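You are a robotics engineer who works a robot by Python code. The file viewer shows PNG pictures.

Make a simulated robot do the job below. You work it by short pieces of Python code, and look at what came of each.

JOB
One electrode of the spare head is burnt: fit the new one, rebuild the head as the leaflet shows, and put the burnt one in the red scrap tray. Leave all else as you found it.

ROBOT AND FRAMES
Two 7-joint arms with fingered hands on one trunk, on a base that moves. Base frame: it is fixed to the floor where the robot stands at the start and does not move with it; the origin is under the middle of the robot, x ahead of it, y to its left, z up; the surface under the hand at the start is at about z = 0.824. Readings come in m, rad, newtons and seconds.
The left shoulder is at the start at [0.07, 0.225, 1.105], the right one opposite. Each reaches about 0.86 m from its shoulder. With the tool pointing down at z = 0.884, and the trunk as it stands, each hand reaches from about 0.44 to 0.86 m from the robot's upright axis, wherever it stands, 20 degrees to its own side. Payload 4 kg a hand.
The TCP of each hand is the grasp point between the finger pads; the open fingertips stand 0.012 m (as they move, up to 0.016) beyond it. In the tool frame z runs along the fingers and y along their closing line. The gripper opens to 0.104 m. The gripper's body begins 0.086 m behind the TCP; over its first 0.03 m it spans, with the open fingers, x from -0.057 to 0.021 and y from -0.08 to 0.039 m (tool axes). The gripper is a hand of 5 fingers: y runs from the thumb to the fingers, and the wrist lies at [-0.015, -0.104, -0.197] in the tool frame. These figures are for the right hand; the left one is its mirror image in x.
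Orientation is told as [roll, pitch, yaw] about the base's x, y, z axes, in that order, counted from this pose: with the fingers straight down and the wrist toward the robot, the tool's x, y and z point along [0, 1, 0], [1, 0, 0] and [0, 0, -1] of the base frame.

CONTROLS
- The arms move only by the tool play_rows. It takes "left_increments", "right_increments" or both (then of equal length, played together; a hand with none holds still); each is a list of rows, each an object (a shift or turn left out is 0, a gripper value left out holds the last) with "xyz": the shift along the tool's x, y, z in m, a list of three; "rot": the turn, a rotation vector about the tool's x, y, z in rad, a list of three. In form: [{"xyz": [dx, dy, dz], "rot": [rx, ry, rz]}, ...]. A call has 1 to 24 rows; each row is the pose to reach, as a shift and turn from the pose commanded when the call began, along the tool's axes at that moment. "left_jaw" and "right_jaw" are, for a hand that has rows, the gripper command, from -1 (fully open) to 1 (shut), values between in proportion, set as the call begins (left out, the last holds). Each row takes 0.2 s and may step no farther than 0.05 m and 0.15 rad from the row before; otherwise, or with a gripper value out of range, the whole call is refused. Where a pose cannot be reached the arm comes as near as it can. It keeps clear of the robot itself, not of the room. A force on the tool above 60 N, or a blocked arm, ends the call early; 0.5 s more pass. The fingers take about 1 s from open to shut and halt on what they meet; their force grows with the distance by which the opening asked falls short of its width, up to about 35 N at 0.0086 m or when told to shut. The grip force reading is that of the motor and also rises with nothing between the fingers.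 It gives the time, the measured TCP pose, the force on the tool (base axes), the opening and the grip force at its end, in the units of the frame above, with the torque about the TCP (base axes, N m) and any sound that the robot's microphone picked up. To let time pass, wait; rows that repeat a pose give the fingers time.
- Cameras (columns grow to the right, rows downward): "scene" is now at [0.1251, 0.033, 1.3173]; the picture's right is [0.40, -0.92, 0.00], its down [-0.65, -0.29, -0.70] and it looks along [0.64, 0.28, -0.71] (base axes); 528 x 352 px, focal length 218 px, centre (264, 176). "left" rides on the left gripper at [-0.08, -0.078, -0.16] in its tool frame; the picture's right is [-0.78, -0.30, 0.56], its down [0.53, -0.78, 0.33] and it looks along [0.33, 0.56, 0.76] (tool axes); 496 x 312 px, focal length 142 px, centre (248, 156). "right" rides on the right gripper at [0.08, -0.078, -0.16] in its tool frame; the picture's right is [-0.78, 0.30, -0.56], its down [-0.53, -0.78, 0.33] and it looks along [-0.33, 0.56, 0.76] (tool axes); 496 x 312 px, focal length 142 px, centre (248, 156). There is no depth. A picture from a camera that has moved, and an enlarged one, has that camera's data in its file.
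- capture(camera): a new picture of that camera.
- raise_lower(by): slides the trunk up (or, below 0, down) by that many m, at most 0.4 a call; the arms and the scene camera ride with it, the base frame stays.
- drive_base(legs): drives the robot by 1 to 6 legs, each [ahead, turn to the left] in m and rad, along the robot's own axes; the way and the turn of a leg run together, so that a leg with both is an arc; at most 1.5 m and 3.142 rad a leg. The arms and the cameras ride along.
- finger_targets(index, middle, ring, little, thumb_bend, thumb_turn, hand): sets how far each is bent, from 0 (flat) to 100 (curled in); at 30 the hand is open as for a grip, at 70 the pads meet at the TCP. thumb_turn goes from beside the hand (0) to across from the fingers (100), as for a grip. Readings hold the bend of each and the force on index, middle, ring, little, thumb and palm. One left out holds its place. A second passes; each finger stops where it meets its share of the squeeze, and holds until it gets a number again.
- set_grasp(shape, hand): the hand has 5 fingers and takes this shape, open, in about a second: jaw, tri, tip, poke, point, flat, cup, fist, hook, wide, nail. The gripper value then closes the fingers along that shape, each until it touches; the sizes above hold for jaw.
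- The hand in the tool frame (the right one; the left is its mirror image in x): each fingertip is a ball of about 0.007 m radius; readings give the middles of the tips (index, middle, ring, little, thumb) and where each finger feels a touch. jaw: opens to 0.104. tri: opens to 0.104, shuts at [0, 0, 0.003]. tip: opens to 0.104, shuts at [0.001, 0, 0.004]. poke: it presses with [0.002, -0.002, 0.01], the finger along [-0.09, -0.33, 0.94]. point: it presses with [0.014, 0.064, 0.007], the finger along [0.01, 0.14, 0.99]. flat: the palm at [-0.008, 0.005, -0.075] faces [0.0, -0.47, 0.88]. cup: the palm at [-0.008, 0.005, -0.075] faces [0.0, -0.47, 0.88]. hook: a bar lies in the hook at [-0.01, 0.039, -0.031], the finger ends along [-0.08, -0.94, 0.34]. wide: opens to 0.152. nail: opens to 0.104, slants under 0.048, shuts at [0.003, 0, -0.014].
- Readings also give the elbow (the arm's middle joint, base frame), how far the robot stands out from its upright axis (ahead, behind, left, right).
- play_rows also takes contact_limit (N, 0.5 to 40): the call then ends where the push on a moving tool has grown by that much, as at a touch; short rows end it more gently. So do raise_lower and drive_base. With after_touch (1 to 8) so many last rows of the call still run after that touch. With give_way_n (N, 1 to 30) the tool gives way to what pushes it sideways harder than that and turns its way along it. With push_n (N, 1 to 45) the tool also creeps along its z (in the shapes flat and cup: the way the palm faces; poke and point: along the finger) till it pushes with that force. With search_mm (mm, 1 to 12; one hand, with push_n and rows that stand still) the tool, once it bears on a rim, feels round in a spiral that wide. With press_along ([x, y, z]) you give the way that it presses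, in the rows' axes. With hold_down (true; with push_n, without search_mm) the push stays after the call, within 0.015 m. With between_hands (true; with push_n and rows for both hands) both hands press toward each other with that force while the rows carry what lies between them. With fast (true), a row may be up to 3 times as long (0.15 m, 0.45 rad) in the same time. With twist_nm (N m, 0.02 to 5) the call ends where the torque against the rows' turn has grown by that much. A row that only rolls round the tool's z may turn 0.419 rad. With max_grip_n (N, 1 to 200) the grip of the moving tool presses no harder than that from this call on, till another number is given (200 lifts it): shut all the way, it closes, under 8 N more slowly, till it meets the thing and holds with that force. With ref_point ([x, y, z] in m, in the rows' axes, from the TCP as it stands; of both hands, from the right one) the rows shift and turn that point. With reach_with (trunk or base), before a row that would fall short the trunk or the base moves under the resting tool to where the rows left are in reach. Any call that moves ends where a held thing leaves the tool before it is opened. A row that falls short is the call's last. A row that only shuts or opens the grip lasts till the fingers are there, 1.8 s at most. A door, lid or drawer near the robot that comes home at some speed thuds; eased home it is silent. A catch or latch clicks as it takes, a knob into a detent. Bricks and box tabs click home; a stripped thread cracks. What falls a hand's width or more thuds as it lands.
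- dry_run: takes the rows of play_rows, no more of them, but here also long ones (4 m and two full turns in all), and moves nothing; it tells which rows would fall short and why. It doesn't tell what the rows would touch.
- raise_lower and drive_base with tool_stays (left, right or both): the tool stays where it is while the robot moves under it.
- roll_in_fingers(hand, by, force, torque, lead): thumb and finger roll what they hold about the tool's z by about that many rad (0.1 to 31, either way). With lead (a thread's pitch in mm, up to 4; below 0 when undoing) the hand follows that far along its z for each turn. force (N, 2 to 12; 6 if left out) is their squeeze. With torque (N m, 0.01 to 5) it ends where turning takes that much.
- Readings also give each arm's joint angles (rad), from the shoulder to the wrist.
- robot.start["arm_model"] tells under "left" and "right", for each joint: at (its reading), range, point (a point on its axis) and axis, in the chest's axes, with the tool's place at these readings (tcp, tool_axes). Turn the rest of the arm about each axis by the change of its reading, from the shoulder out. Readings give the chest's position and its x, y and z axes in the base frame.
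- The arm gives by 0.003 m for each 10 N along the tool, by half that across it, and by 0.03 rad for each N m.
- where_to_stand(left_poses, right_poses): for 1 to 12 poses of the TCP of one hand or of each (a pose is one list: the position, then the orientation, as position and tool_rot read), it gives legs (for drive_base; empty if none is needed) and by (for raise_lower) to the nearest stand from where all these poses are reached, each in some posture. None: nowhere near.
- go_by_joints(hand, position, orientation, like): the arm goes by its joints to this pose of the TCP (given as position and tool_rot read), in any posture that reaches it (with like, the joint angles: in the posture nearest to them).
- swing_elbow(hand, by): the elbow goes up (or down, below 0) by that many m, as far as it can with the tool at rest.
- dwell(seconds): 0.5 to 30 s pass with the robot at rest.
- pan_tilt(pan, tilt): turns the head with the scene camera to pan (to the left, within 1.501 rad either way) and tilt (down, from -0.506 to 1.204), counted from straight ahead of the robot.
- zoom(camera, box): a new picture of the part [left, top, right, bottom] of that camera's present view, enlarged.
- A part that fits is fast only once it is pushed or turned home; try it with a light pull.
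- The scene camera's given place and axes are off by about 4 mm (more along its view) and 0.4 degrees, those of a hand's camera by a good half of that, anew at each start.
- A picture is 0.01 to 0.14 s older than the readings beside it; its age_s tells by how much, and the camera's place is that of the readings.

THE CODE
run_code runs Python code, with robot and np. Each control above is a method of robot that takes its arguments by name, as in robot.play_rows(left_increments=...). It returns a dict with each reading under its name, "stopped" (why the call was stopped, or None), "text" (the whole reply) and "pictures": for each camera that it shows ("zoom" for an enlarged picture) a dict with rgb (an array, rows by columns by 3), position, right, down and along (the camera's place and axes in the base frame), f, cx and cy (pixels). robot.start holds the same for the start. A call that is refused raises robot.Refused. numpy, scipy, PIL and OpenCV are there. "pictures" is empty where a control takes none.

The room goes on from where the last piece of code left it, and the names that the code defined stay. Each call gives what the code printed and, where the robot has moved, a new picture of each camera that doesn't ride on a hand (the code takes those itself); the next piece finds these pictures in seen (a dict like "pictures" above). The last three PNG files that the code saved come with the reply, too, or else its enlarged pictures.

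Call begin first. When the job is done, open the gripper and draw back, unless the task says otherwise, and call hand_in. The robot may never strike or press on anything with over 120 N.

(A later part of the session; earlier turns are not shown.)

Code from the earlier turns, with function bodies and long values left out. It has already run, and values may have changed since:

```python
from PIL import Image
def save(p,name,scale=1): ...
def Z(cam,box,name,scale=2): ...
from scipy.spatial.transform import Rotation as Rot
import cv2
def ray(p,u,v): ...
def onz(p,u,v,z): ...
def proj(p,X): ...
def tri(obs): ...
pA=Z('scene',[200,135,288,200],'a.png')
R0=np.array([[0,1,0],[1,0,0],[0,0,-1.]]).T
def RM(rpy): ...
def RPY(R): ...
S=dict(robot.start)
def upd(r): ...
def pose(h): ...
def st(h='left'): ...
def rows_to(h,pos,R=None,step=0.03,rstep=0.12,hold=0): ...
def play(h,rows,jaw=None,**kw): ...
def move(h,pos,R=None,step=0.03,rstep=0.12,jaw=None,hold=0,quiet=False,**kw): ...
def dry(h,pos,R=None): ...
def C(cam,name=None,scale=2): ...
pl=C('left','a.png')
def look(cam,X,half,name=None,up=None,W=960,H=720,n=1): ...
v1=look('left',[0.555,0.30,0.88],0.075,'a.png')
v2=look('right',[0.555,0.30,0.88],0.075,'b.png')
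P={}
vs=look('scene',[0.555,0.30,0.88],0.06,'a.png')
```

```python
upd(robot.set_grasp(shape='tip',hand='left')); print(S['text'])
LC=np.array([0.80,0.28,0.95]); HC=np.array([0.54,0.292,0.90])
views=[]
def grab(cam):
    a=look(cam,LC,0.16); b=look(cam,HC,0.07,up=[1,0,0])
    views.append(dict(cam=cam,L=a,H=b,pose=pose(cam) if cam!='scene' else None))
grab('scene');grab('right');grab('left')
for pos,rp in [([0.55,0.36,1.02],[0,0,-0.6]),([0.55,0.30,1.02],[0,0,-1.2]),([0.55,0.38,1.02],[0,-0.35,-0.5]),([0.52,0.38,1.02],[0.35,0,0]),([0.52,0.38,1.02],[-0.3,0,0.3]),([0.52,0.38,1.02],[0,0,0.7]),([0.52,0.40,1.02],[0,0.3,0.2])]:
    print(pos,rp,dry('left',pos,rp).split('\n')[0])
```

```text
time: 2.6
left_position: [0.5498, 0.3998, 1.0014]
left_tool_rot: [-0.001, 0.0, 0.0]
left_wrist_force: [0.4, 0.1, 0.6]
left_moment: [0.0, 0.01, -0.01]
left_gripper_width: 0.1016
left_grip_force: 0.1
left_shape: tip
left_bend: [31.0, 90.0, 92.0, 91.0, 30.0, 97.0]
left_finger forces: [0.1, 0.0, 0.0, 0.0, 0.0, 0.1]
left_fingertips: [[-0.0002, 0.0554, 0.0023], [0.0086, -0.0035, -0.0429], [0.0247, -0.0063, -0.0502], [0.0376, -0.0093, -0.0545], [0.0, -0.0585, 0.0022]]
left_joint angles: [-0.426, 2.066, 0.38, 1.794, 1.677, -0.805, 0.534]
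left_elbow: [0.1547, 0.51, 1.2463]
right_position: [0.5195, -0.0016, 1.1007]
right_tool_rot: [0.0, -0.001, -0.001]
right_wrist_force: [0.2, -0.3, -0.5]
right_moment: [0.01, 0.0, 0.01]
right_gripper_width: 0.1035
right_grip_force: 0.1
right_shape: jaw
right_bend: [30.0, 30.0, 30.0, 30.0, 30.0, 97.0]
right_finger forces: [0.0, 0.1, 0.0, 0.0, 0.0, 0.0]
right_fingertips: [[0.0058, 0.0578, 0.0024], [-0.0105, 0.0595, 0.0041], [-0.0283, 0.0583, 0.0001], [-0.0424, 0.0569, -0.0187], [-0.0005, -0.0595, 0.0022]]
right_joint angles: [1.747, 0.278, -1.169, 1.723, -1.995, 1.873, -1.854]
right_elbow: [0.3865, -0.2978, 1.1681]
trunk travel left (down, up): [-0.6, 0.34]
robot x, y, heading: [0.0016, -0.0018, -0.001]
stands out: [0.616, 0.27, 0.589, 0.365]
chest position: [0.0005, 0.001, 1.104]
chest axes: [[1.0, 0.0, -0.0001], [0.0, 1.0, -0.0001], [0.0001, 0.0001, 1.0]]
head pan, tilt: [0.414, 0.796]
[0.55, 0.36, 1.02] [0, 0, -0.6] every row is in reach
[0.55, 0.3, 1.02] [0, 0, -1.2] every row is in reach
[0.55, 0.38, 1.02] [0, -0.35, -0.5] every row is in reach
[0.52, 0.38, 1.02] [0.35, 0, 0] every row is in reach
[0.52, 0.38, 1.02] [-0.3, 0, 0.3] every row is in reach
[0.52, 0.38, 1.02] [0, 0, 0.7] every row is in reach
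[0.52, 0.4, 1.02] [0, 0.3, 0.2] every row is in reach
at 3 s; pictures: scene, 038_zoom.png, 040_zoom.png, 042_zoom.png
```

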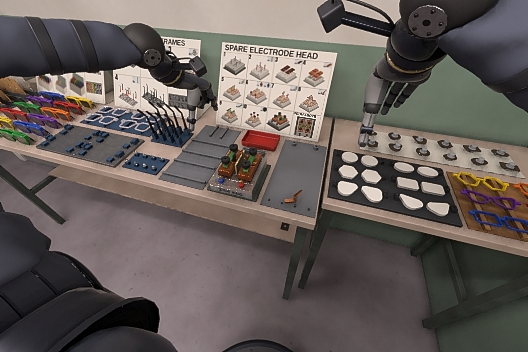

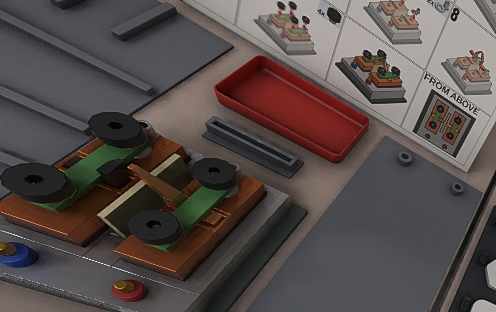

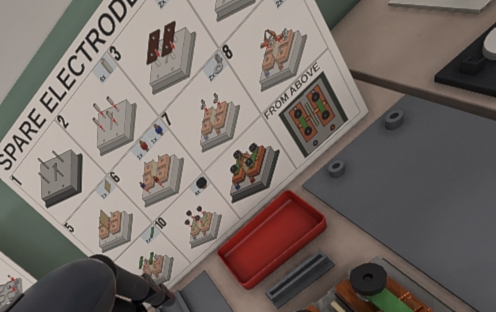

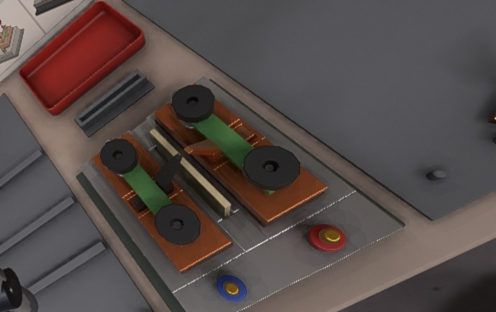

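```python
for pos,rp in [([0.55,0.36,1.02],[0,0,-0.6]),([0.55,0.30,1.02],[0,0,-1.2]),([0.55,0.38,1.02],[0,-0.35,-0.5]),([0.52,0.36,1.02],[0.35,0,0]),([0.52,0.38,1.02],[-0.3,0,0.3]),([0.50,0.36,1.02],[0,0,0.7]),([0.52,0.38,1.02],[0,0.3,0.2]),([0.50,0.33,0.98],[0,0,0.0])]:
    r=move('left',pos,rp,hold=1)
    if r['stopped']: break
    grab('left')
def mont(ims,name,cols=3,s=0.5):
    ims=[cv2.resize(np.asarray(i),None,fx=s,fy=s,interpolation=cv2.INTER_AREA) for i in ims]
    while len(ims)%cols: ims.append(ims[0]*0)
    Image.fromarray(np.vstack([np.hstack(ims[i:i+cols]) for i in range(0,len(ims),cols)])).save(name)
mont([v['L']['rgb'] for v in views],'a.png',4,0.35);mont([v['H']['rgb'] for v in views],'b.png',4,0.35)
```

```text
t 4.3 left pos [0.5511, 0.3592, 1.0183] rot [0.002, -0.001, -0.603] F [-0.3, -0.2, 0.6] M [0.01, 0.03, 0.01] w 0.1016 g 0.2 ff [0.0, 0.0, 0.0, 0.0, 0.0, 0.1] stop None
t 5.8 left pos [0.5487, 0.301, 1.0204] rot [-0.002, 0.005, -1.198] F [-0.7, -0.4, -0.1] M [0.03, 0.03, -0.01] w 0.1016 g 0.0 ff [0.0, 0.0, 0.0, 0.0, 0.0, 0.0] stop None
t 7.8 left pos [0.55, 0.3794, 1.0196] rot [0.001, -0.353, -0.5] F [0.1, -0.3, -0.2] M [0.01, 0.0, -0.03] w 0.1016 g 0.1 ff [0.1, 0.0, 0.0, 0.0, 0.0, 0.1] stop None
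t 9.6 left pos [0.5214, 0.3588, 1.0202] rot [0.351, -0.001, 0.0] F [0.2, 0.5, 0.3] M [0.02, 0.03, 0.0] w 0.1016 g 0.1 ff [0.1, 0.0, 0.0, 0.1, 0.0, 0.0] stop None
t 11.3 left pos [0.519, 0.3814, 1.02] rot [-0.303, 0.002, 0.301] F [0.0, 0.7, 0.8] M [-0.01, 0.02, 0.01] w 0.1016 g 0.0 ff [0.0, 0.1, 0.0, 0.0, 0.1, 0.1] stop None
t 12.9 left pos [0.4999, 0.3608, 1.0199] rot [-0.001, 0.002, 0.699] F [0.1, 0.4, 0.1] M [-0.03, 0.02, 0.0] w 0.1016 g 0.0 ff [0.0, 0.0, 0.0, 0.1, 0.1, 0.0] stop None
t 14.7 left pos [0.5202, 0.3788, 1.0205] rot [0.002, 0.3, 0.203] F [0.7, -0.8, 0.7] M [-0.01, 0.02, -0.04] w 0.1016 g 0.0 ff [0.0, 0.0, 0.0, 0.0, 0.0, 0.1] stop None
t 16.2 left pos [0.4995, 0.3311, 0.9798] rot [0.0, 0.001, 0.0] F [-0.2, 0.2, 0.5] M [0.01, -0.02, 0.03] w 0.1016 g 0.1 ff [0.1, 0.0, 0.0, 0.0, 0.1, 0.0] stop None
at 16 s; pictures: scene, a.png, b.png
```

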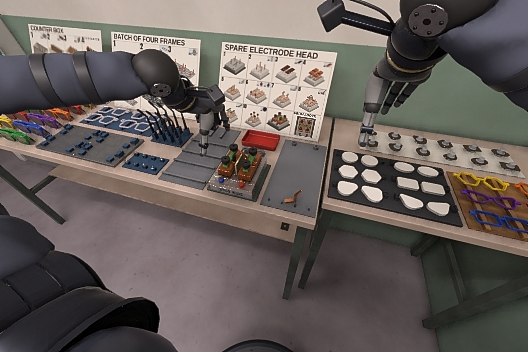

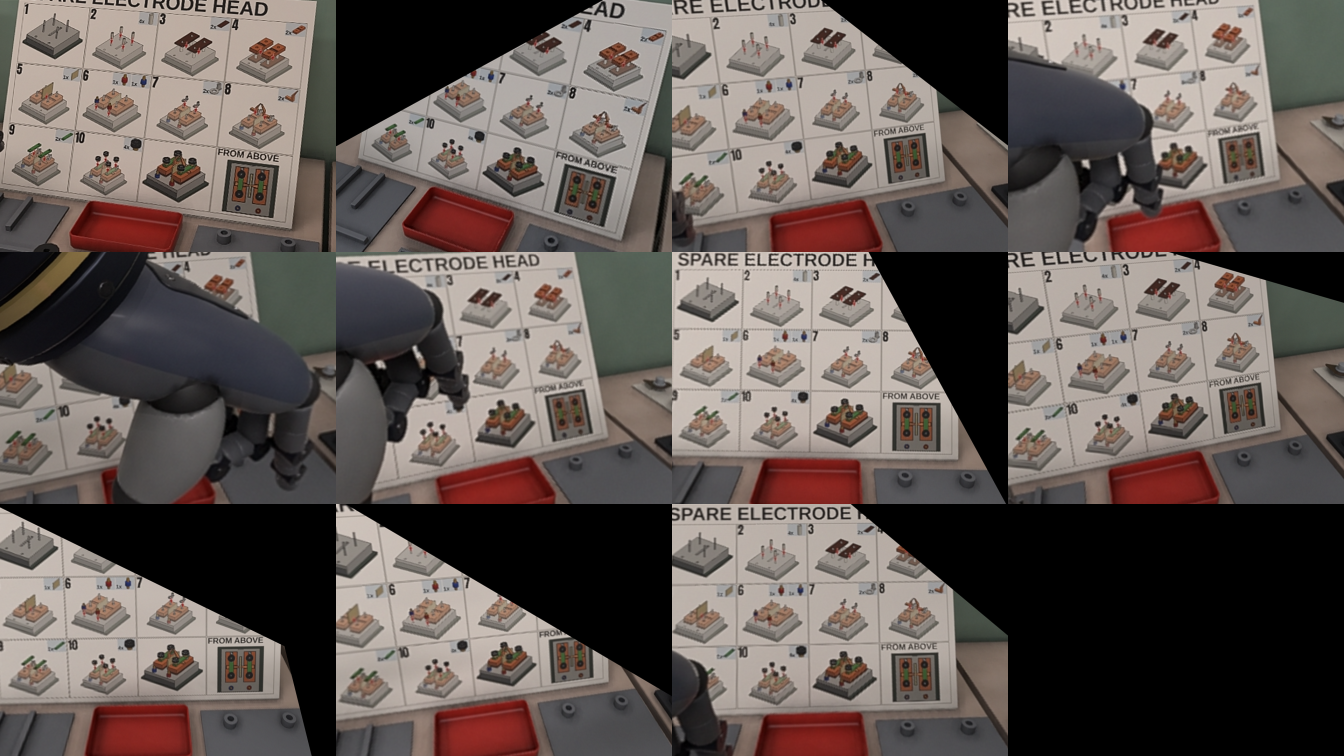

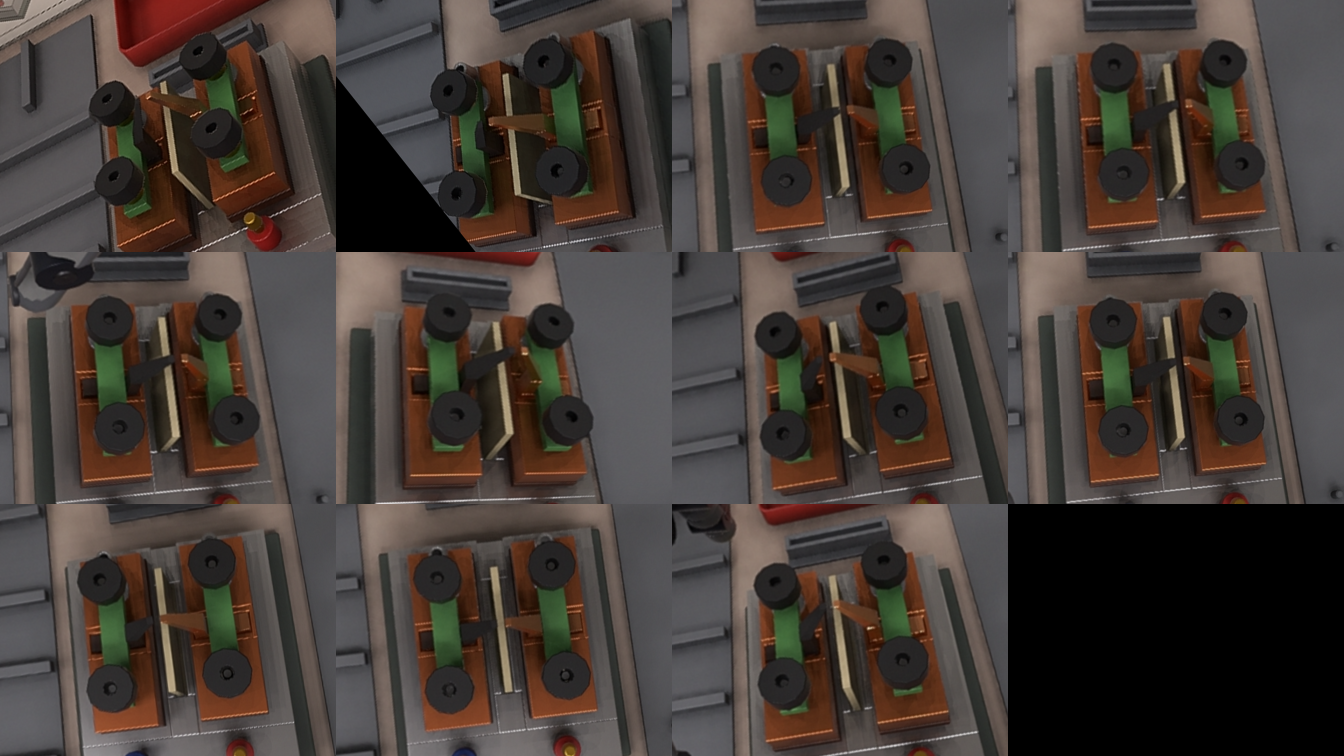

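```python
sift=cv2.SIFT_create(3000)
def g8(p): return cv2.cvtColor(np.asarray(p['rgb']),cv2.COLOR_RGB2GRAY)
kp=[sift.detectAndCompute(g8(v['L']),None) for v in views]
bf=cv2.BFMatcher()
ref=g8(views[0]['L']).astype(np.float32)
corn=cv2.goodFeaturesToTrack(ref,120,0.05,35).reshape(-1,2)
poly=np.array([[70,45],[880,75],[820,620],[20,520]],np.float32)
corn=np.array([c for c in corn if cv2.pointPolygonTest(poly,(float(c[0]),float(c[1])),True)>10])
obs=[(0,j,c[0],c[1],'L') for j,c in enumerate(corn)]
for i in range(1,len(views)):
    m=[a for a,b in bf.knnMatch(kp[0][1],kp[i][1],k=2) if a.distance<0.8*b.distance]
    a=np.float32([kp[0][0][x.queryIdx].pt for x in m]);b=np.float32([kp[i][0][x.trainIdx].pt for x in m])
    Hm,inl=cv2.findHomography(a,b,cv2.RANSAC,3)
    w=cv2.warpPerspective(g8(views[i]['L']).astype(np.float32),Hm,(960,720),flags=cv2.INTER_LINEAR|cv2.WARP_INVERSE_MAP)
    cnt=0
    for j,c in enumerate(corn):
        x,y=int(c[0]),int(c[1]);h=22;s=6
        if x<h+s or y<h+s or x>960-h-s-1 or y>720-h-s-1: continue
        T=cv2.GaussianBlur(ref,(0,0),1.2)[y-h:y+h+1,x-h:x+h+1]
        W_=w[y-h-s:y+h+s+1,x-h-s:x+h+s+1]
        if W_.min()<1: continue
        M=cv2.matchTemplate(W_,T,cv2.TM_CCOEFF_NORMED);_,mx,_,l=cv2.minMaxLoc(M)
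        if mx<0.85 or min(l)==0 or max(l)==2*s: continue
        dx=(M[l[1],l[0]-1]-M[l[1],l[0]+1])/(2*(M[l[1],l[0]-1]-2*mx+M[l[1],l[0]+1]))
        dy=(M[l[1]-1,l[0]]-M[l[1]+1,l[0]])/(2*(M[l[1]-1,l[0]]-2*mx+M[l[1]+1,l[0]]))
        q=Hm@np.array([c[0]+l[0]-s+dx,c[1]+l[1]-s+dy,1]);q/=q[2]
        obs.append((i,j,q[0],q[1],'L'));cnt+=1
    print(i,inl.sum(),cnt)
def ortho(p,c,z,half=0.02,res=0.0001,yaw=0):
    n=int(2*half/res);ii,jj=np.meshgrid(np.arange(n),np.arange(n),indexing='ij')
    a=-(ii-n/2)*res;b=-(jj-n/2)*res
    X=np.stack([c[0]+a*np.cos(yaw)-b*np.sin(yaw),c[1]+a*np.sin(yaw)+b*np.cos(yaw),np.full(ii.shape,z)],-1)-np.array(p['position'])
    al=X@np.array(p['along']);u=p['cx']+p['f']*(X@np.array(p['right']))/al;v=p['cy']+p['f']*(X@np.array(p['down']))/al
    return cv2.remap(np.asarray(p['rgb']),u.astype(np.float32),v.astype(np.float32),cv2.INTER_LINEAR)
ims=[];holes=[]
for i,v in enumerate(views):
    for k,n in enumerate(['LB','LF','RB','RF']):
        o=ortho(v['H'],P[n],0.911,0.012)
        g=cv2.GaussianBlur(cv2.cvtColor(o,cv2.COLOR_RGB2GRAY).astype(np.float32),(0,0),1.5)
        yy,xx=np.mgrid[-50:51,-50:51];rr=np.hypot(xx,yy)
        K=((rr>35)&(rr<42)).astype(np.float32);K/=K.sum();K2=((rr>27)&(rr<34)).astype(np.float32);K2/=K2.sum()
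        M=cv2.filter2D(np.minimum(g,70),-1,K-K2)[70:170,70:170];_,mx,_,l=cv2.minMaxLoc(M);l=(l[0]+70,l[1]+70)
        X=np.array([P[n][0]-(l[1]-120)*1e-4,P[n][1]-(l[0]-120)*1e-4,0.911])
        holes.append((i,k,*proj(v['H'],X),'H'))
        o=np.clip(o.astype(float)*2.5,0,255).astype(np.uint8);cv2.circle(o,l,35,(0,255,0),1);ims.append(o)
mont(ims,'a.png',8,0.7)
```

```text
1 250 59
2 230 71
3 93 44
4 41 0
5 89 49
6 219 74
7 254 80
8 228 48
9 103 43
10 213 78
at 16 s; pictures: a.png
```

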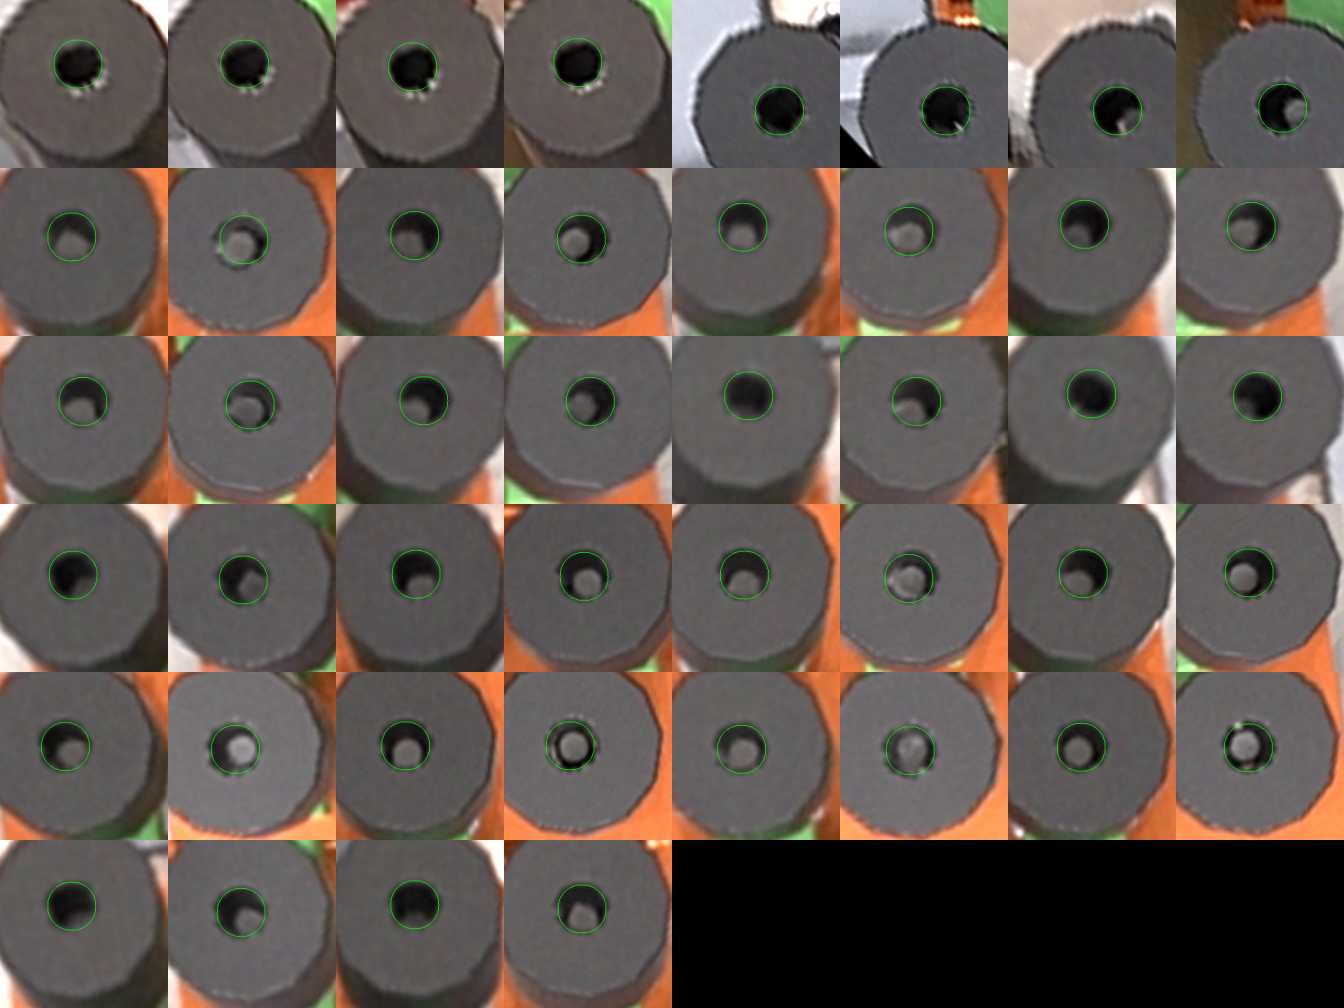

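```python
from scipy.optimize import least_squares
from scipy.sparse import lil_matrix
ps=robot.start['pictures']['scene'];Rscene=np.array([ps['right'],ps['down'],ps['along']]).T
allobs=obs+[(i,len(corn)+k,u,v,t) for i,k,u,v,t in holes]
ids=[j for j in set(o[1] for o in allobs) if sum(o[1]==j for o in allobs)>=4]; idx={j:k for k,j in enumerate(ids)}
allobs=[o for o in allobs if o[1] in idx]
O=np.array([ray(views[i][t],u,v)[0] for i,j,u,v,t in allobs]);D=np.array([ray(views[i][t],u,v)[1] for i,j,u,v,t in allobs])
VI=np.array([o[0] for o in allobs]);PI=np.array([idx[o[1]] for o in allobs]);WT=np.array([1/0.0003 if o[4]=='L' else 1/0.00015 for o in allobs])
RT=np.array([Rscene if v['cam']=='scene' else v['pose'][1] for v in views]);CI=np.array([['scene','right','left'].index(v['cam']) for v in views])
X0=np.array([tri([(views[i][t],u,v) for i,j,u,v,t in allobs if j==jj])[0] for jj in ids]);NV=len(views)
def resid(x,split=False):
    c=x[:18].reshape(3,6);e=x[18:18+6*NV].reshape(NV,6);X=x[18+6*NV:].reshape(-1,3)
    t=np.einsum('nij,nj->ni',RT,c[CI,:3])+e[:,:3];w=np.einsum('nij,nj->ni',RT,c[CI,3:])+e[:,3:]
    o=O+t[VI];d=Rot.from_rotvec(w[VI]).apply(D)
    r=np.cross(X[PI]-o,d)
    if split: return r
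    return np.concatenate([(r*WT[:,None]).ravel(),(c/np.array([.004]*3+[.007]*3)).ravel(),(e/np.array([.0003]*3+[.0007]*3)).ravel()])
x0=np.concatenate([np.zeros(18+6*NV),X0.ravel()])
sol=least_squares(resid,x0,loss='soft_l1',f_scale=2,x_scale=1e-3,max_nfev=30)
c=sol.x[:18].reshape(3,6);print(c);print(sol.x[18:18+6*NV].reshape(NV,6)*1000)
r=resid(sol.x,True);print('rms mm',np.sqrt((r**2).sum(1).mean())*1000)
cov=np.linalg.inv(sol.jac.T@sol.jac);print(np.sqrt(np.diag(cov))[:18].reshape(3,6))
X=sol.x[18+6*NV:].reshape(-1,3)
for k,n in enumerate(['LB','LF','RB','RF']): P[n]=X[idx[len(corn)+k]];print(n,P[n])
CAL=dict(scene=c[0],right=c[1],left=c[2])
```

```text
[[ 0.0013  0.0005 -0.0044  0.0001 -0.0019 -0.0033]
 [ 0.0035  0.0035  0.0004 -0.0049  0.0021 -0.0025]
 [-0.0011 -0.0006  0.0017 -0.0013  0.0007 -0.0001]]
[[-0.0131 -0.0136  0.0134 -0.0074 -0.0049  0.036 ]
 [ 0.0182  0.0181 -0.0022  0.0209 -0.0461  0.0248]
 [ 0.6375  0.101  -1.0479 -1.0578  2.0344  0.1625]
 [-0.7784 -0.7546 -0.0778 -0.1964  0.2443 -0.1531]
 [ 0.1202  0.1679  0.0005  0.2466 -0.1985  0.142 ]
 [-0.3461 -0.1512 -0.0799  0.1216  0.298   0.0326]
 [ 0.3559  0.7325  0.228   0.142  -0.8753 -1.0457]
 [-0.5828 -0.0419  0.3223 -0.0486 -0.0123  1.0258]
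 [-0.3749 -0.4488  0.3653 -0.0552  0.1556  0.0941]
 [ 0.4319 -0.1549  0.0401 -0.0926 -0.2554 -0.6168]
 [ 0.3379  0.6393 -0.1929  0.8393 -0.4375  0.0327]]
rms mm 0.09932766406245512
[[0.001  0.001  0.0024 0.0013 0.0014 0.0014]
 [0.0012 0.0008 0.0013 0.0015 0.0012 0.0018]
 [0.0004 0.0004 0.0009 0.0008 0.0008 0.0015]]
LB [0.5665 0.3266 0.9127]
LF [0.5072 0.3197 0.9121]
RB [0.574  0.2652 0.9125]
RF [0.5145 0.2581 0.9123]
at 16 s; pictures: none, as the robot has not moved
```

```python
def corr(p,cam,Rt):
    c=CAL[cam];q=dict(p);Rw=Rot.from_rotvec(Rt@c[3:]).as_matrix()
    q['position']=np.array(p['position'])+Rt@c[:3]
    for k in('right','down','along'): q[k]=Rw@np.array(p[k])
    return q
_zoom=robot.zoom
def fix(p,cam):
    Rt=np.array([p['right'],p['down'],p['along']]).T if cam=='scene' else pose(cam)[1]
    return corr(p,cam,Rt)
def C(cam,name=None,scale=2):
    p=fix(robot.capture(camera=cam)['pictures'][cam],cam)
    if name: save(p,name,scale)
    return p
def look(cam,X,half,name=None,up=None,W=960,H=720,gain=1):
    X=np.array(X,float)
    p=C(cam)
    o=np.array(p['position']);a=X-o;dist=np.linalg.norm(a);a/=dist
    if up is None: up=[0,0,1.] if abs(a[2])<0.9 else [1.,0,0]
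    up=np.array(up,float)
    r=np.cross(a,up);r/=np.linalg.norm(r);d=np.cross(a,r)
    f=(H/2)*dist/half
    v=dict(position=o,right=r,down=d,along=a,f=f,cx=W/2,cy=H/2)
    pts=np.array([proj(p,o+ray(v,u,w)[1]) for u,w in[(0,0),(W,0),(0,H),(W,H)]])
    hh,ww=p['rgb'].shape[:2]
    box=[max(0,pts[:,0].min()),max(0,pts[:,1].min()),min(ww,pts[:,0].max()),min(hh,pts[:,1].max())]
    box=[int(np.floor(box[0])),int(np.floor(box[1])),int(np.ceil(box[2])),int(np.ceil(box[3]))]
    z=fix(robot.zoom(camera=cam,box=box)['pictures']['zoom'],cam)
    Kz=np.array([[z['f'],0,z['cx']-.5],[0,z['f'],z['cy']-.5],[0,0,1]]);Rz=np.array([z['right'],z['down'],z['along']])
    Kv=np.array([[f,0,W/2],[0,f,H/2],[0,0,1]]);Rv=np.array([r,d,a])
    Hm=Kz@Rz@Rv.T@np.linalg.inv(Kv)
    im=cv2.warpPerspective(np.asarray(z['rgb']).astype(np.float32),Hm,(W,H),flags=cv2.INTER_CUBIC|cv2.WARP_INVERSE_MAP)
    im=np.clip(im,0,255)
    if gain!=1: im=255*(im/255)**(1/gain)
    v['rgb']=im.astype(np.uint8); v['position']=np.array(z['position']); v['zf']=z['f']
    if name: save(v,name)
    return v
YAW=0.1185; H0=np.array([0.5405,0.2924,0]); RH=Rot.from_euler('z',YAW).as_matrix()
def hw(a,b,z): return H0+RH@np.array([a/1000,b/1000,0])+np.array([0,0,z])
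def wh(X): d=RH.T@(np.array(X)-H0); return np.array([round(d[0]*1000,1),round(d[1]*1000,1),round(d[2],4)])
vs_=corr(vs,'scene',Rscene);v2_=corr(v2,'right',views[1]['pose'][1])
for n,a,b in [('blockFR',(266,583),(174,503)),('barLtop',(236,475),(192,405)),('barLbot',(236,499),(194,424)),('barRtop',(594,589),(356,640)),('barRbot',(594,615),(358,657)),('divF',(382,465),(271,466)),('tipR',(494,211),(425,314)),('RblockFL',(408,634),(235,597)),('burnt sh',(356,309),(355,329)),('burnt bot',(383,401),(400,365))]:
    X,res=tri([(vs_,*a),(v2_,*b)]);print(n,wh(X),res)
for n in['LB','LF','RB','RF']: print(n,wh(P[n]))
for pos,rp in [(hw(-30,31,0.96),[0,0,YAW-np.pi/2]),(hw(-30,31,0.905),[0,0,YAW-np.pi/2])]: print(dry('left',pos,rp))
print(dry('right',hw(0,19,0.895),[0,0,YAW]))
```

```text
blockFR [-49.5     14.1      0.8818] [0.0009 0.0009]
barLtop [-37.1     26.1      0.8905] [0.0016 0.0016]
barLbot [-37.8     25.5      0.8856] [0.001 0.001]
barRtop [-38.     -36.5      0.8916] [0.0015 0.0015]
barRbot [-38.3    -37.       0.8862] [0.0012 0.0012]
divF [-33.1      1.6      0.8982] [0.0009 0.0009]
tipR [ 0.8    -1.7     0.9257] [0.0011 0.0011]
RblockFL [-50.2    -10.9      0.8818] [0.0011 0.0011]
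burnt sh [-2.8    20.2     0.8992] [0.0003 0.0003]
burnt bot [ 9.6    23.1     0.8696] [0.0012 0.0012]
LB [29.9    30.9     0.9127]
LF [-29.9     31.       0.9121]
RB [ 30.     -31.       0.9125]
RF [-29.9    -31.       0.9123]
every row is in reach
left fingertips at the last pose, as now bent (base frame): [[0.514, 0.263, 0.957], [0.516, 0.324, 1.007], [0.531, 0.329, 1.015], [0.543, 0.331, 1.022], [0.5, 0.379, 0.958]]
every row is in reach
left fingertips at the last pose, as now bent (base frame): [[0.514, 0.263, 0.902], [0.516, 0.324, 0.952], [0.531, 0.329, 0.96], [0.543, 0.331, 0.967], [0.5, 0.379, 0.903]]
right hand would fall short: row 7, 8 (row 7: the arm would meet the robot's body; short by 0.034 m and 0.017 rad; no clear posture reaches the last pose from here; it does with the tool turned by [0.524, 0.07, 0.0] rad about the base axes; with reach_with the robot looks for a place from which the rows are in reach)
right fingertips at the last pose, as now bent (base frame): [[0.594, 0.324, 0.892], [0.597, 0.307, 0.891], [0.599, 0.29, 0.895], [0.599, 0.275, 0.914], [0.479, 0.304, 0.893]]
at 16 s; pictures: scene
```

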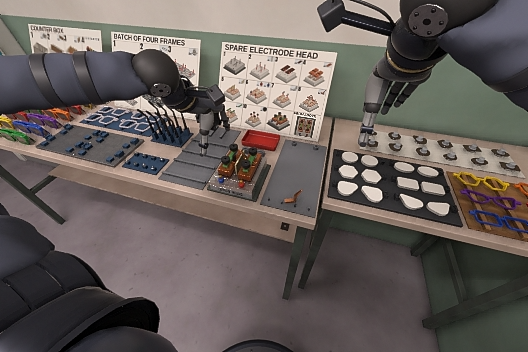

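```python
def jw(w): return float(np.clip(1-2*w/0.104,-1,1))
def tips(h='left'):
    p,R=pose(h);T=np.array(S[h+'_fingertips']);return p+T@R.T
RX=[0,0,YAW-np.pi/2]
move('left',hw(-30,31,0.98),RX,jaw=jw(0.034))
move('left',hw(-30,31,0.935),RX,step=0.015,hold=2)
print(S['left_fingertips']);print([wh(t) for t in tips()[[0,4]]],S['left_joint angles'],S['left_elbow'])
a=look('scene',hw(-30,31,0.915),0.05,'a.png');b=look('left',hw(-30,31,0.915),0.05,'b.png',up=[0,0,1]);c=look('right',hw(-30,31,0.915),0.05,'c.png')
```

```text
t 19.3 left pos [0.5072, 0.32, 0.9794] rot [0.006, -0.001, -1.452] F [0.1, -0.4, 0.2] M [0.01, -0.02, 0.02] w 0.0344 g 0.0 ff [0.0, 0.0, 0.1, 0.1, 0.0, 0.1] stop None
t 20.5 left pos [0.5067, 0.3195, 0.9345] rot [-0.004, -0.003, -1.458] F [0.6, 0.7, 0.1] M [-0.03, -0.03, -0.01] w 0.0344 g 0.0 ff [0.0, 0.0, 0.0, 0.0, 0.0, 0.0] stop None
[[-0.0003, 0.0229, 0.0033], [0.0092, -0.0042, -0.0472], [0.0251, -0.0071, -0.0544], [0.0363, -0.0079, -0.062], [0.0002, -0.0243, 0.0033]]
[array([-30.8   ,   8.    ,   0.9313]), array([-30.    ,  55.2   ,   0.9311])] [-1.009, 2.047, 0.869, 1.555, 2.461, -1.152, -1.304] [0.2174, 0.5105, 1.184]
at 21 s; pictures: scene, a.png, b.png, c.png
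```

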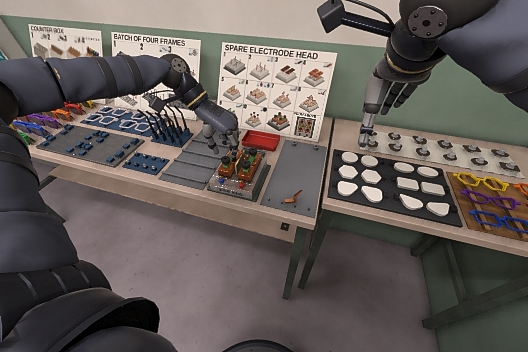

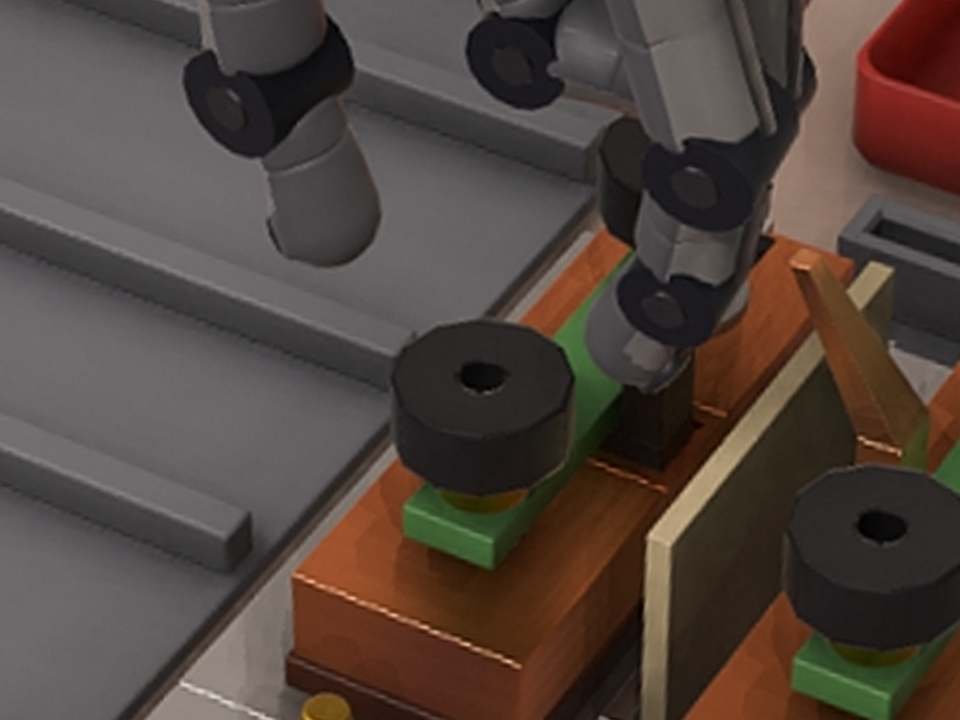

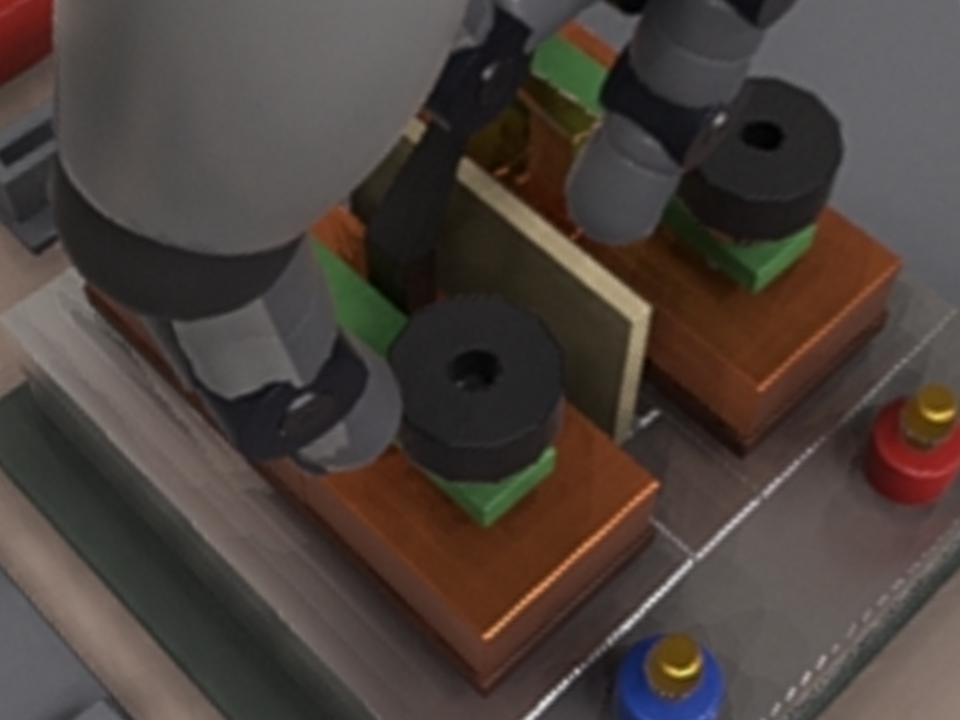

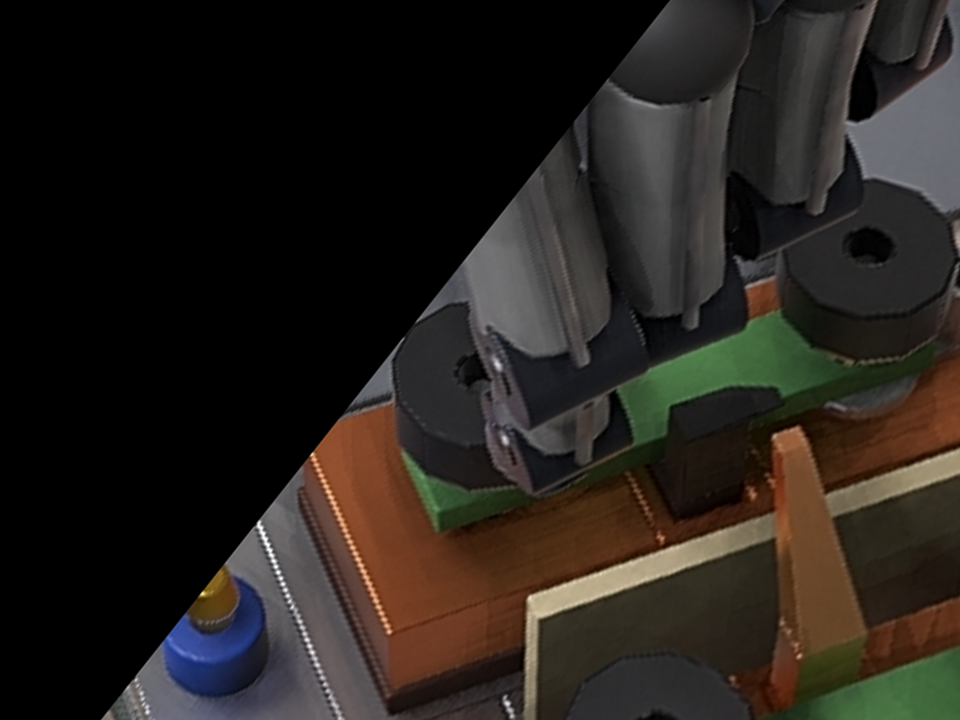

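```python
move('left',hw(-30,31,0.9095),RX,step=0.008,hold=1,contact_limit=4)
print([wh(t) for t in tips()[[0,4]]])
def hold(h='left',n=3,jaw=None,**kw): return play(h,[{'xyz':[0,0,0]}]*n,jaw,**kw)
r=hold('left',4,1,max_grip_n=5);st();print(r['text'])
a=look('scene',hw(-30,31,0.905),0.04,'a.png');b=look('left',hw(-30,31,0.905),0.04,'b.png',up=[0,0,1])
```

```text
t 22.0 left pos [0.5072, 0.3179, 0.9096] rot [-0.006, 0.004, -1.448] F [0.5, -0.3, 0.0] M [0.0, -0.03, -0.02] w 0.0344 g 0.1 ff [0.0, 0.0, 0.1, 0.0, 0.0, 0.1] stop None
[array([-30.3   ,   6.4   ,   0.9062]), array([-30.    ,  53.6   ,   0.9064])]
t 23.4 left pos [0.5069, 0.3179, 0.9093] rot [-0.006, 0.006, -1.45] F [-0.8, 0.8, 0.2] M [0.0, 0.01, -0.03] w 0.022 g 2.6 ff [2.5, 0.0, 0.0, 0.1, 3.6, 0.0] stop None
time: 23.4
left_position: [0.5069, 0.3179, 0.9093]
left_tool_rot: [-0.006, 0.006, -1.45]
left_wrist_force: [-0.8, 0.8, 0.2]
left_mean force: [-0.43, 0.37, 0.11]
left_moment: [0.0, 0.01, -0.03]
left_gripper_width: 0.022
left_grip_force: 2.6
left_shape: tip
left_bend: [62.0, 96.0, 98.0, 99.0, 61.0, 100.0]
left_finger forces: [2.5, 0.0, 0.0, 0.1, 3.6, 0.0]
left_fingertips: [[-0.0004, 0.0171, 0.004], [0.0086, -0.0024, -0.0526], [0.0248, -0.0077, -0.0597], [0.0353, -0.0087, -0.0658], [0.0002, -0.0203, 0.0032]]
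left_touch: [[0.0008, 0.0116, 0.004], -, -, -, [0.0008, -0.0141, 0.0029]]
left_joint angles: [-1.033, 2.059, 0.824, 1.562, 2.468, -1.091, -1.332]
left_elbow: [0.2203, 0.5093, 1.1799]
right_position: [0.5201, -0.0009, 1.1011]
right_tool_rot: [0.0, -0.001, -0.001]
right_wrist_force: [0.0, 0.5, 0.4]
right_mean force: [0.05, 0.0, 0.14]
right_moment: [0.0, 0.01, -0.02]
right_gripper_width: 0.1035
right_grip_force: 0.0
right_shape: jaw
right_bend: [30.0, 30.0, 30.0, 30.0, 30.0, 97.0]
right_finger forces: [0.0, 0.0, 0.0, 0.0, 0.1, 0.0]
right_fingertips: [[0.0058, 0.0578, 0.0024], [-0.0105, 0.0595, 0.0041], [-0.0283, 0.0583, 0.0001], [-0.0424, 0.0569, -0.0187], [-0.0005, -0.0595, 0.0022]]
right_joint angles: [1.745, 0.279, -1.169, 1.724, -1.997, 1.873, -1.854]
right_elbow: [0.3857, -0.3, 1.1735]
left joints allow a turn about the tool's z of: [2.094, -0.873]
trunk travel left (down, up): [-0.6, 0.34]
robot x, y, heading: [0.0016, -0.0018, -0.001]
stands out: [0.596, 0.27, 0.583, 0.365]
chest position: [0.0007, 0.0006, 1.106]
chest axes: [[1.0, 0.0002, 0.0001], [-0.0002, 1.0, -0.0003], [-0.0001, 0.0003, 1.0]]
head pan, tilt: [0.414, 0.796]
at 23 s; pictures: scene, a.png, b.png
```

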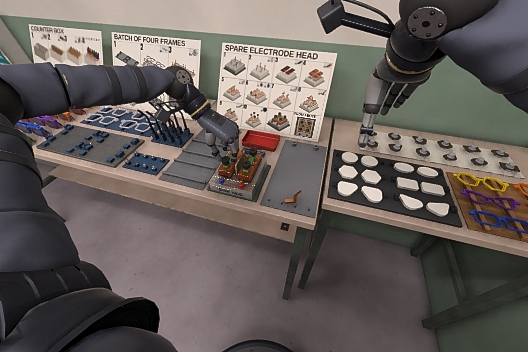

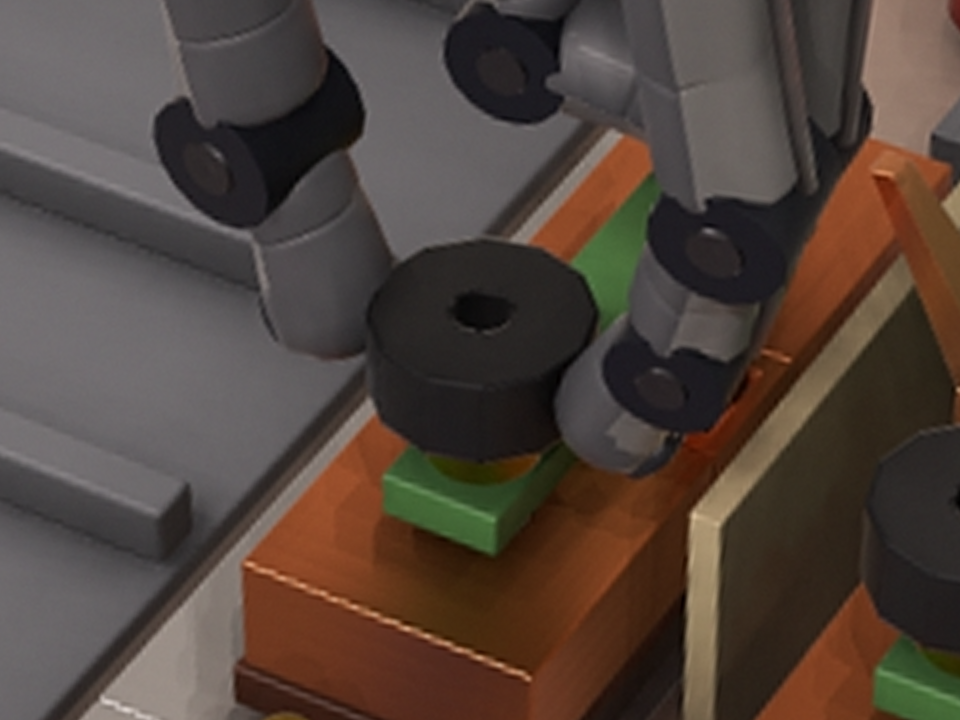

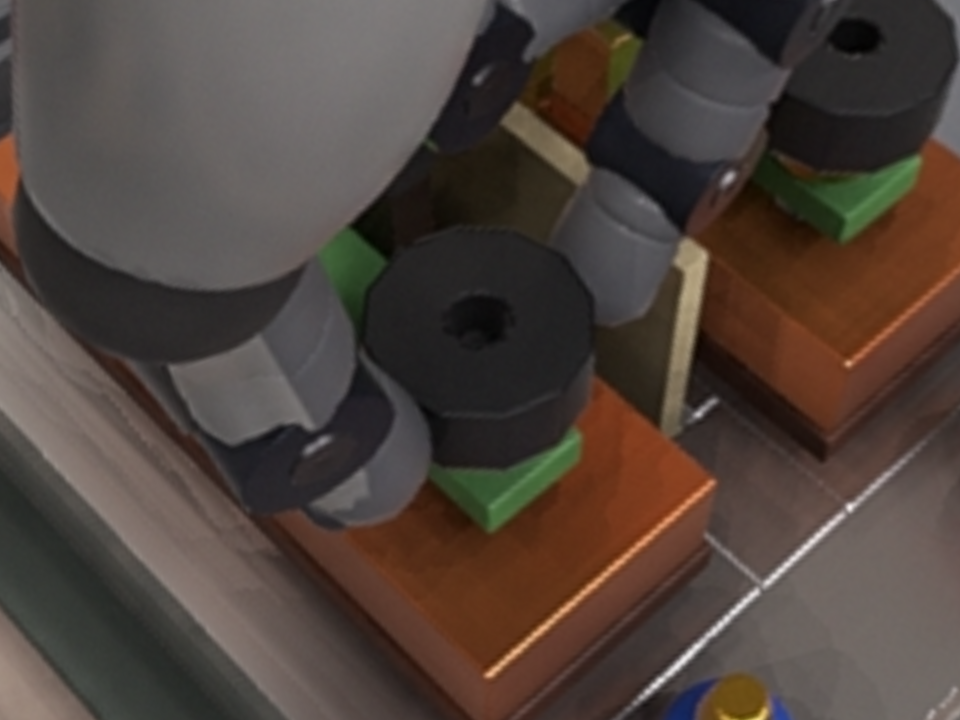

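```python
def settle(h,pos,R,tol=0.0006,rtol=0.004,n=4,**kw):
    for i in range(n):
        p,Rc=pose(h);Rt=RM(R) if np.shape(R)==(3,) else R
        if np.linalg.norm(p-pos)<tol and Rot.from_matrix(Rc.T@Rt).magnitude()<rtol: break
        r=move(h,pos,R,hold=1,quiet=True,**kw)
        if r['stopped']: break
    print('at',wh(pose(h)[0]),S[h+'_tool_rot'],'F',S[h+'_wrist_force'],'stop',S['stopped'])
def brief(r,h='left'):
    o='right' if h=='left' else 'left'
    print('\n'.join(l for l in r['text'].split('\n') if not l.startswith((o+'_','trunk','robot x','stands','chest','head pan',h+'_joint',h+'_elbow',h+'_shape',h+'_bend'))))
hold('left',3,jw(0.032),max_grip_n=200)
settle('left',hw(-30,31,0.9095),RX)
a0=look('scene',hw(-30,31,0.905),0.03);b0=look('left',hw(-30,31,0.905),0.03,up=[0,0,1])
r=upd(robot.roll_in_fingers(hand='left',by=-3.14,lead=-1.0));brief(r)
a=look('scene',hw(-30,31,0.905),0.03);b=look('left',hw(-30,31,0.905),0.03,up=[0,0,1])
mont([a0['rgb'],b0['rgb'],a['rgb'],b['rgb']],'a.png',2,0.7)
```

```text
at [-29.3     31.       0.9082] [-0.007, 0.004, -1.459] F [0.4, -0.6, 0.5] stop None
time: 73.8
left_position: [0.5077, 0.331, 0.9234]
left_tool_rot: [0.008, -0.026, -2.932]
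left_wrist_force: [0.3, 0.5, -0.2]
left_mean force: [-0.1, -0.04, -0.07]
left_moment: [0.01, 0.01, 0.02]
left_gripper_width: 0.0001
left_grip_force: 9.1
left_finger forces: [0.0, 0.1, 0.1, 0.0, 0.0, 0.0]
left_fingertips: [[-0.0013, 0.0022, 0.0038], [0.0085, -0.0025, -0.0581], [0.0255, -0.0044, -0.0665], [0.0364, -0.0063, -0.0713], [0.0013, -0.0056, 0.0029]]
fingers rolled: -1.676
strokes: 2
stopped: the grip shut on nothing
at 74 s; pictures: scene, a.png
```

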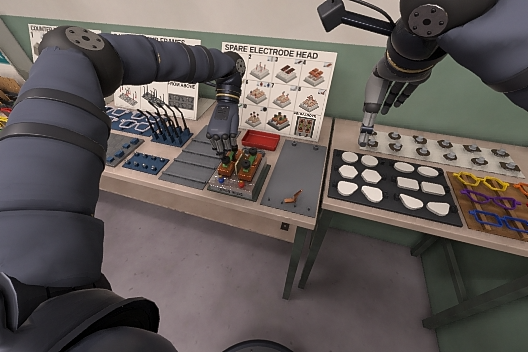

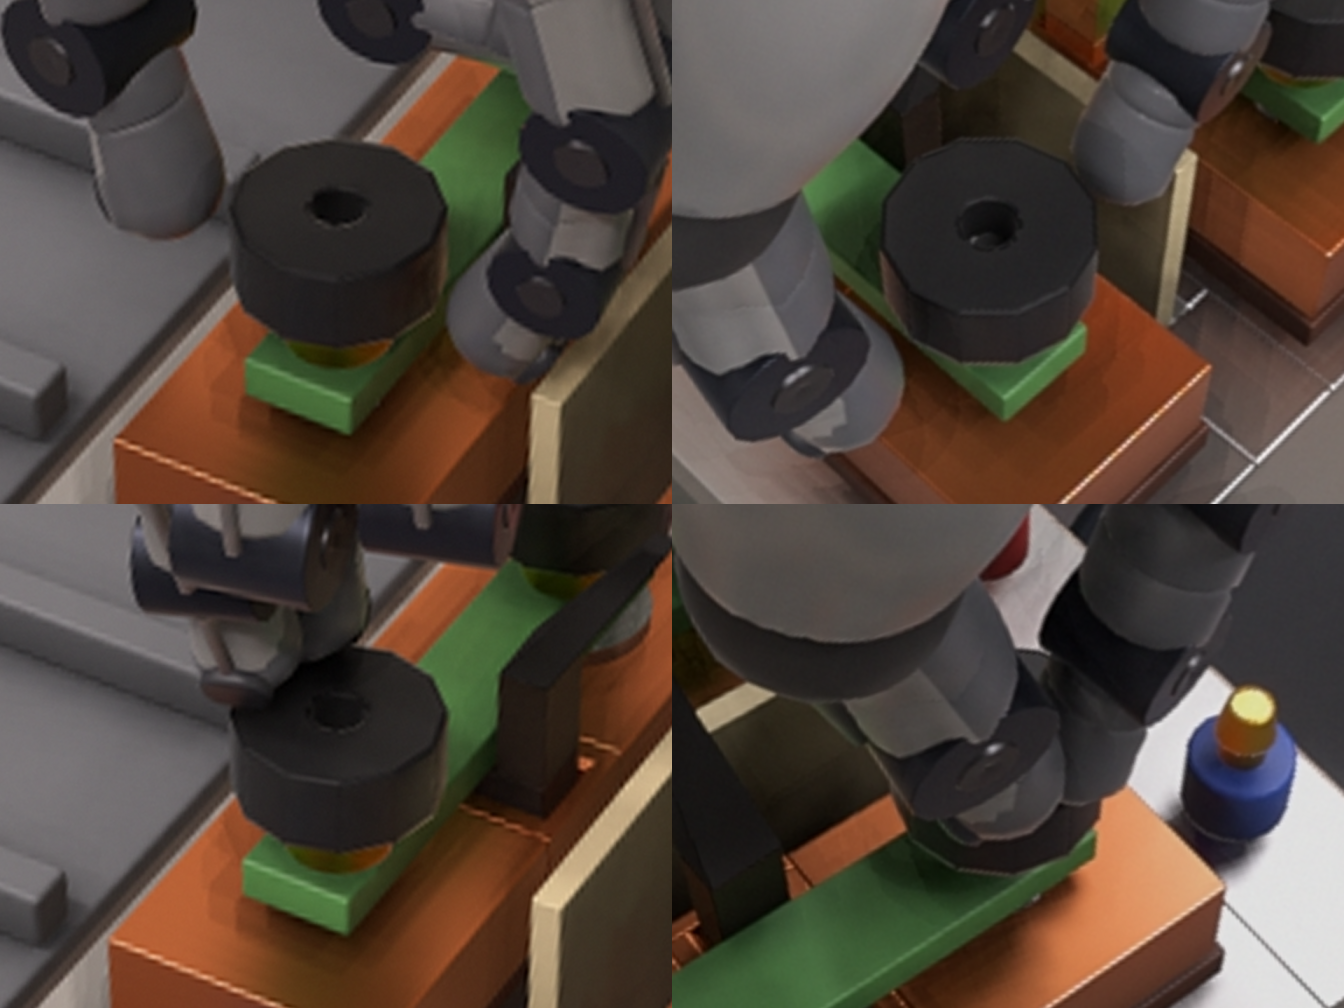

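```python
print(S['left_joint angles'],S['left_elbow'])
p,R=pose('left')
move('left',p+[0,0,0.05],None,step=0.01,contact_limit=6)
print(dry('left',hw(-30,31,0.98),RX))
move('left',hw(-30,31,0.98),RX,jaw=jw(0.034),hold=1)
print(S['left_joint angles'],S['left_elbow'])
a=look('scene',hw(0,0,0.89),0.07,'a.png');b=look('left',hw(0,15,0.90),0.06,'b.png',up=[0,0,1]);c=look('right',hw(0,15,0.90),0.06,'c.png')
```

```text
[-1.147, 2.517, 0.759, 1.145, 2.454, -1.845, -2.656] [0.3269, 0.4087, 1.2042]
t 76.2 left pos [0.5075, 0.3293, 0.9727] rot [0.006, -0.025, -2.933] F [0.8, 0.7, -0.5] M [-0.01, -0.03, 0.03] w 0.0001 g 35.2 ff [0.0, 0.0, 0.1, 0.0, 0.0, 0.1] stop None
every row is in reach
left fingertips at the last pose, as now bent (base frame): [[0.503, 0.327, 0.98], [0.516, 0.326, 1.029], [0.531, 0.33, 1.037], [0.542, 0.333, 1.043], [0.514, 0.319, 0.981]]
t 79.6 left pos [0.509, 0.3202, 0.9806] rot [-0.002, 0.001, -1.453] F [0.3, -0.2, 0.4] M [0.02, -0.02, -0.03] w 0.0344 g 0.1 ff [0.0, 0.1, 0.1, 0.1, 0.0, 0.0] stop None
[-0.757, 2.147, 0.609, 1.532, 2.641, -1.169, -1.363] [0.2137, 0.4918, 1.233]
at 80 s; pictures: scene, a.png, b.png, c.png
```

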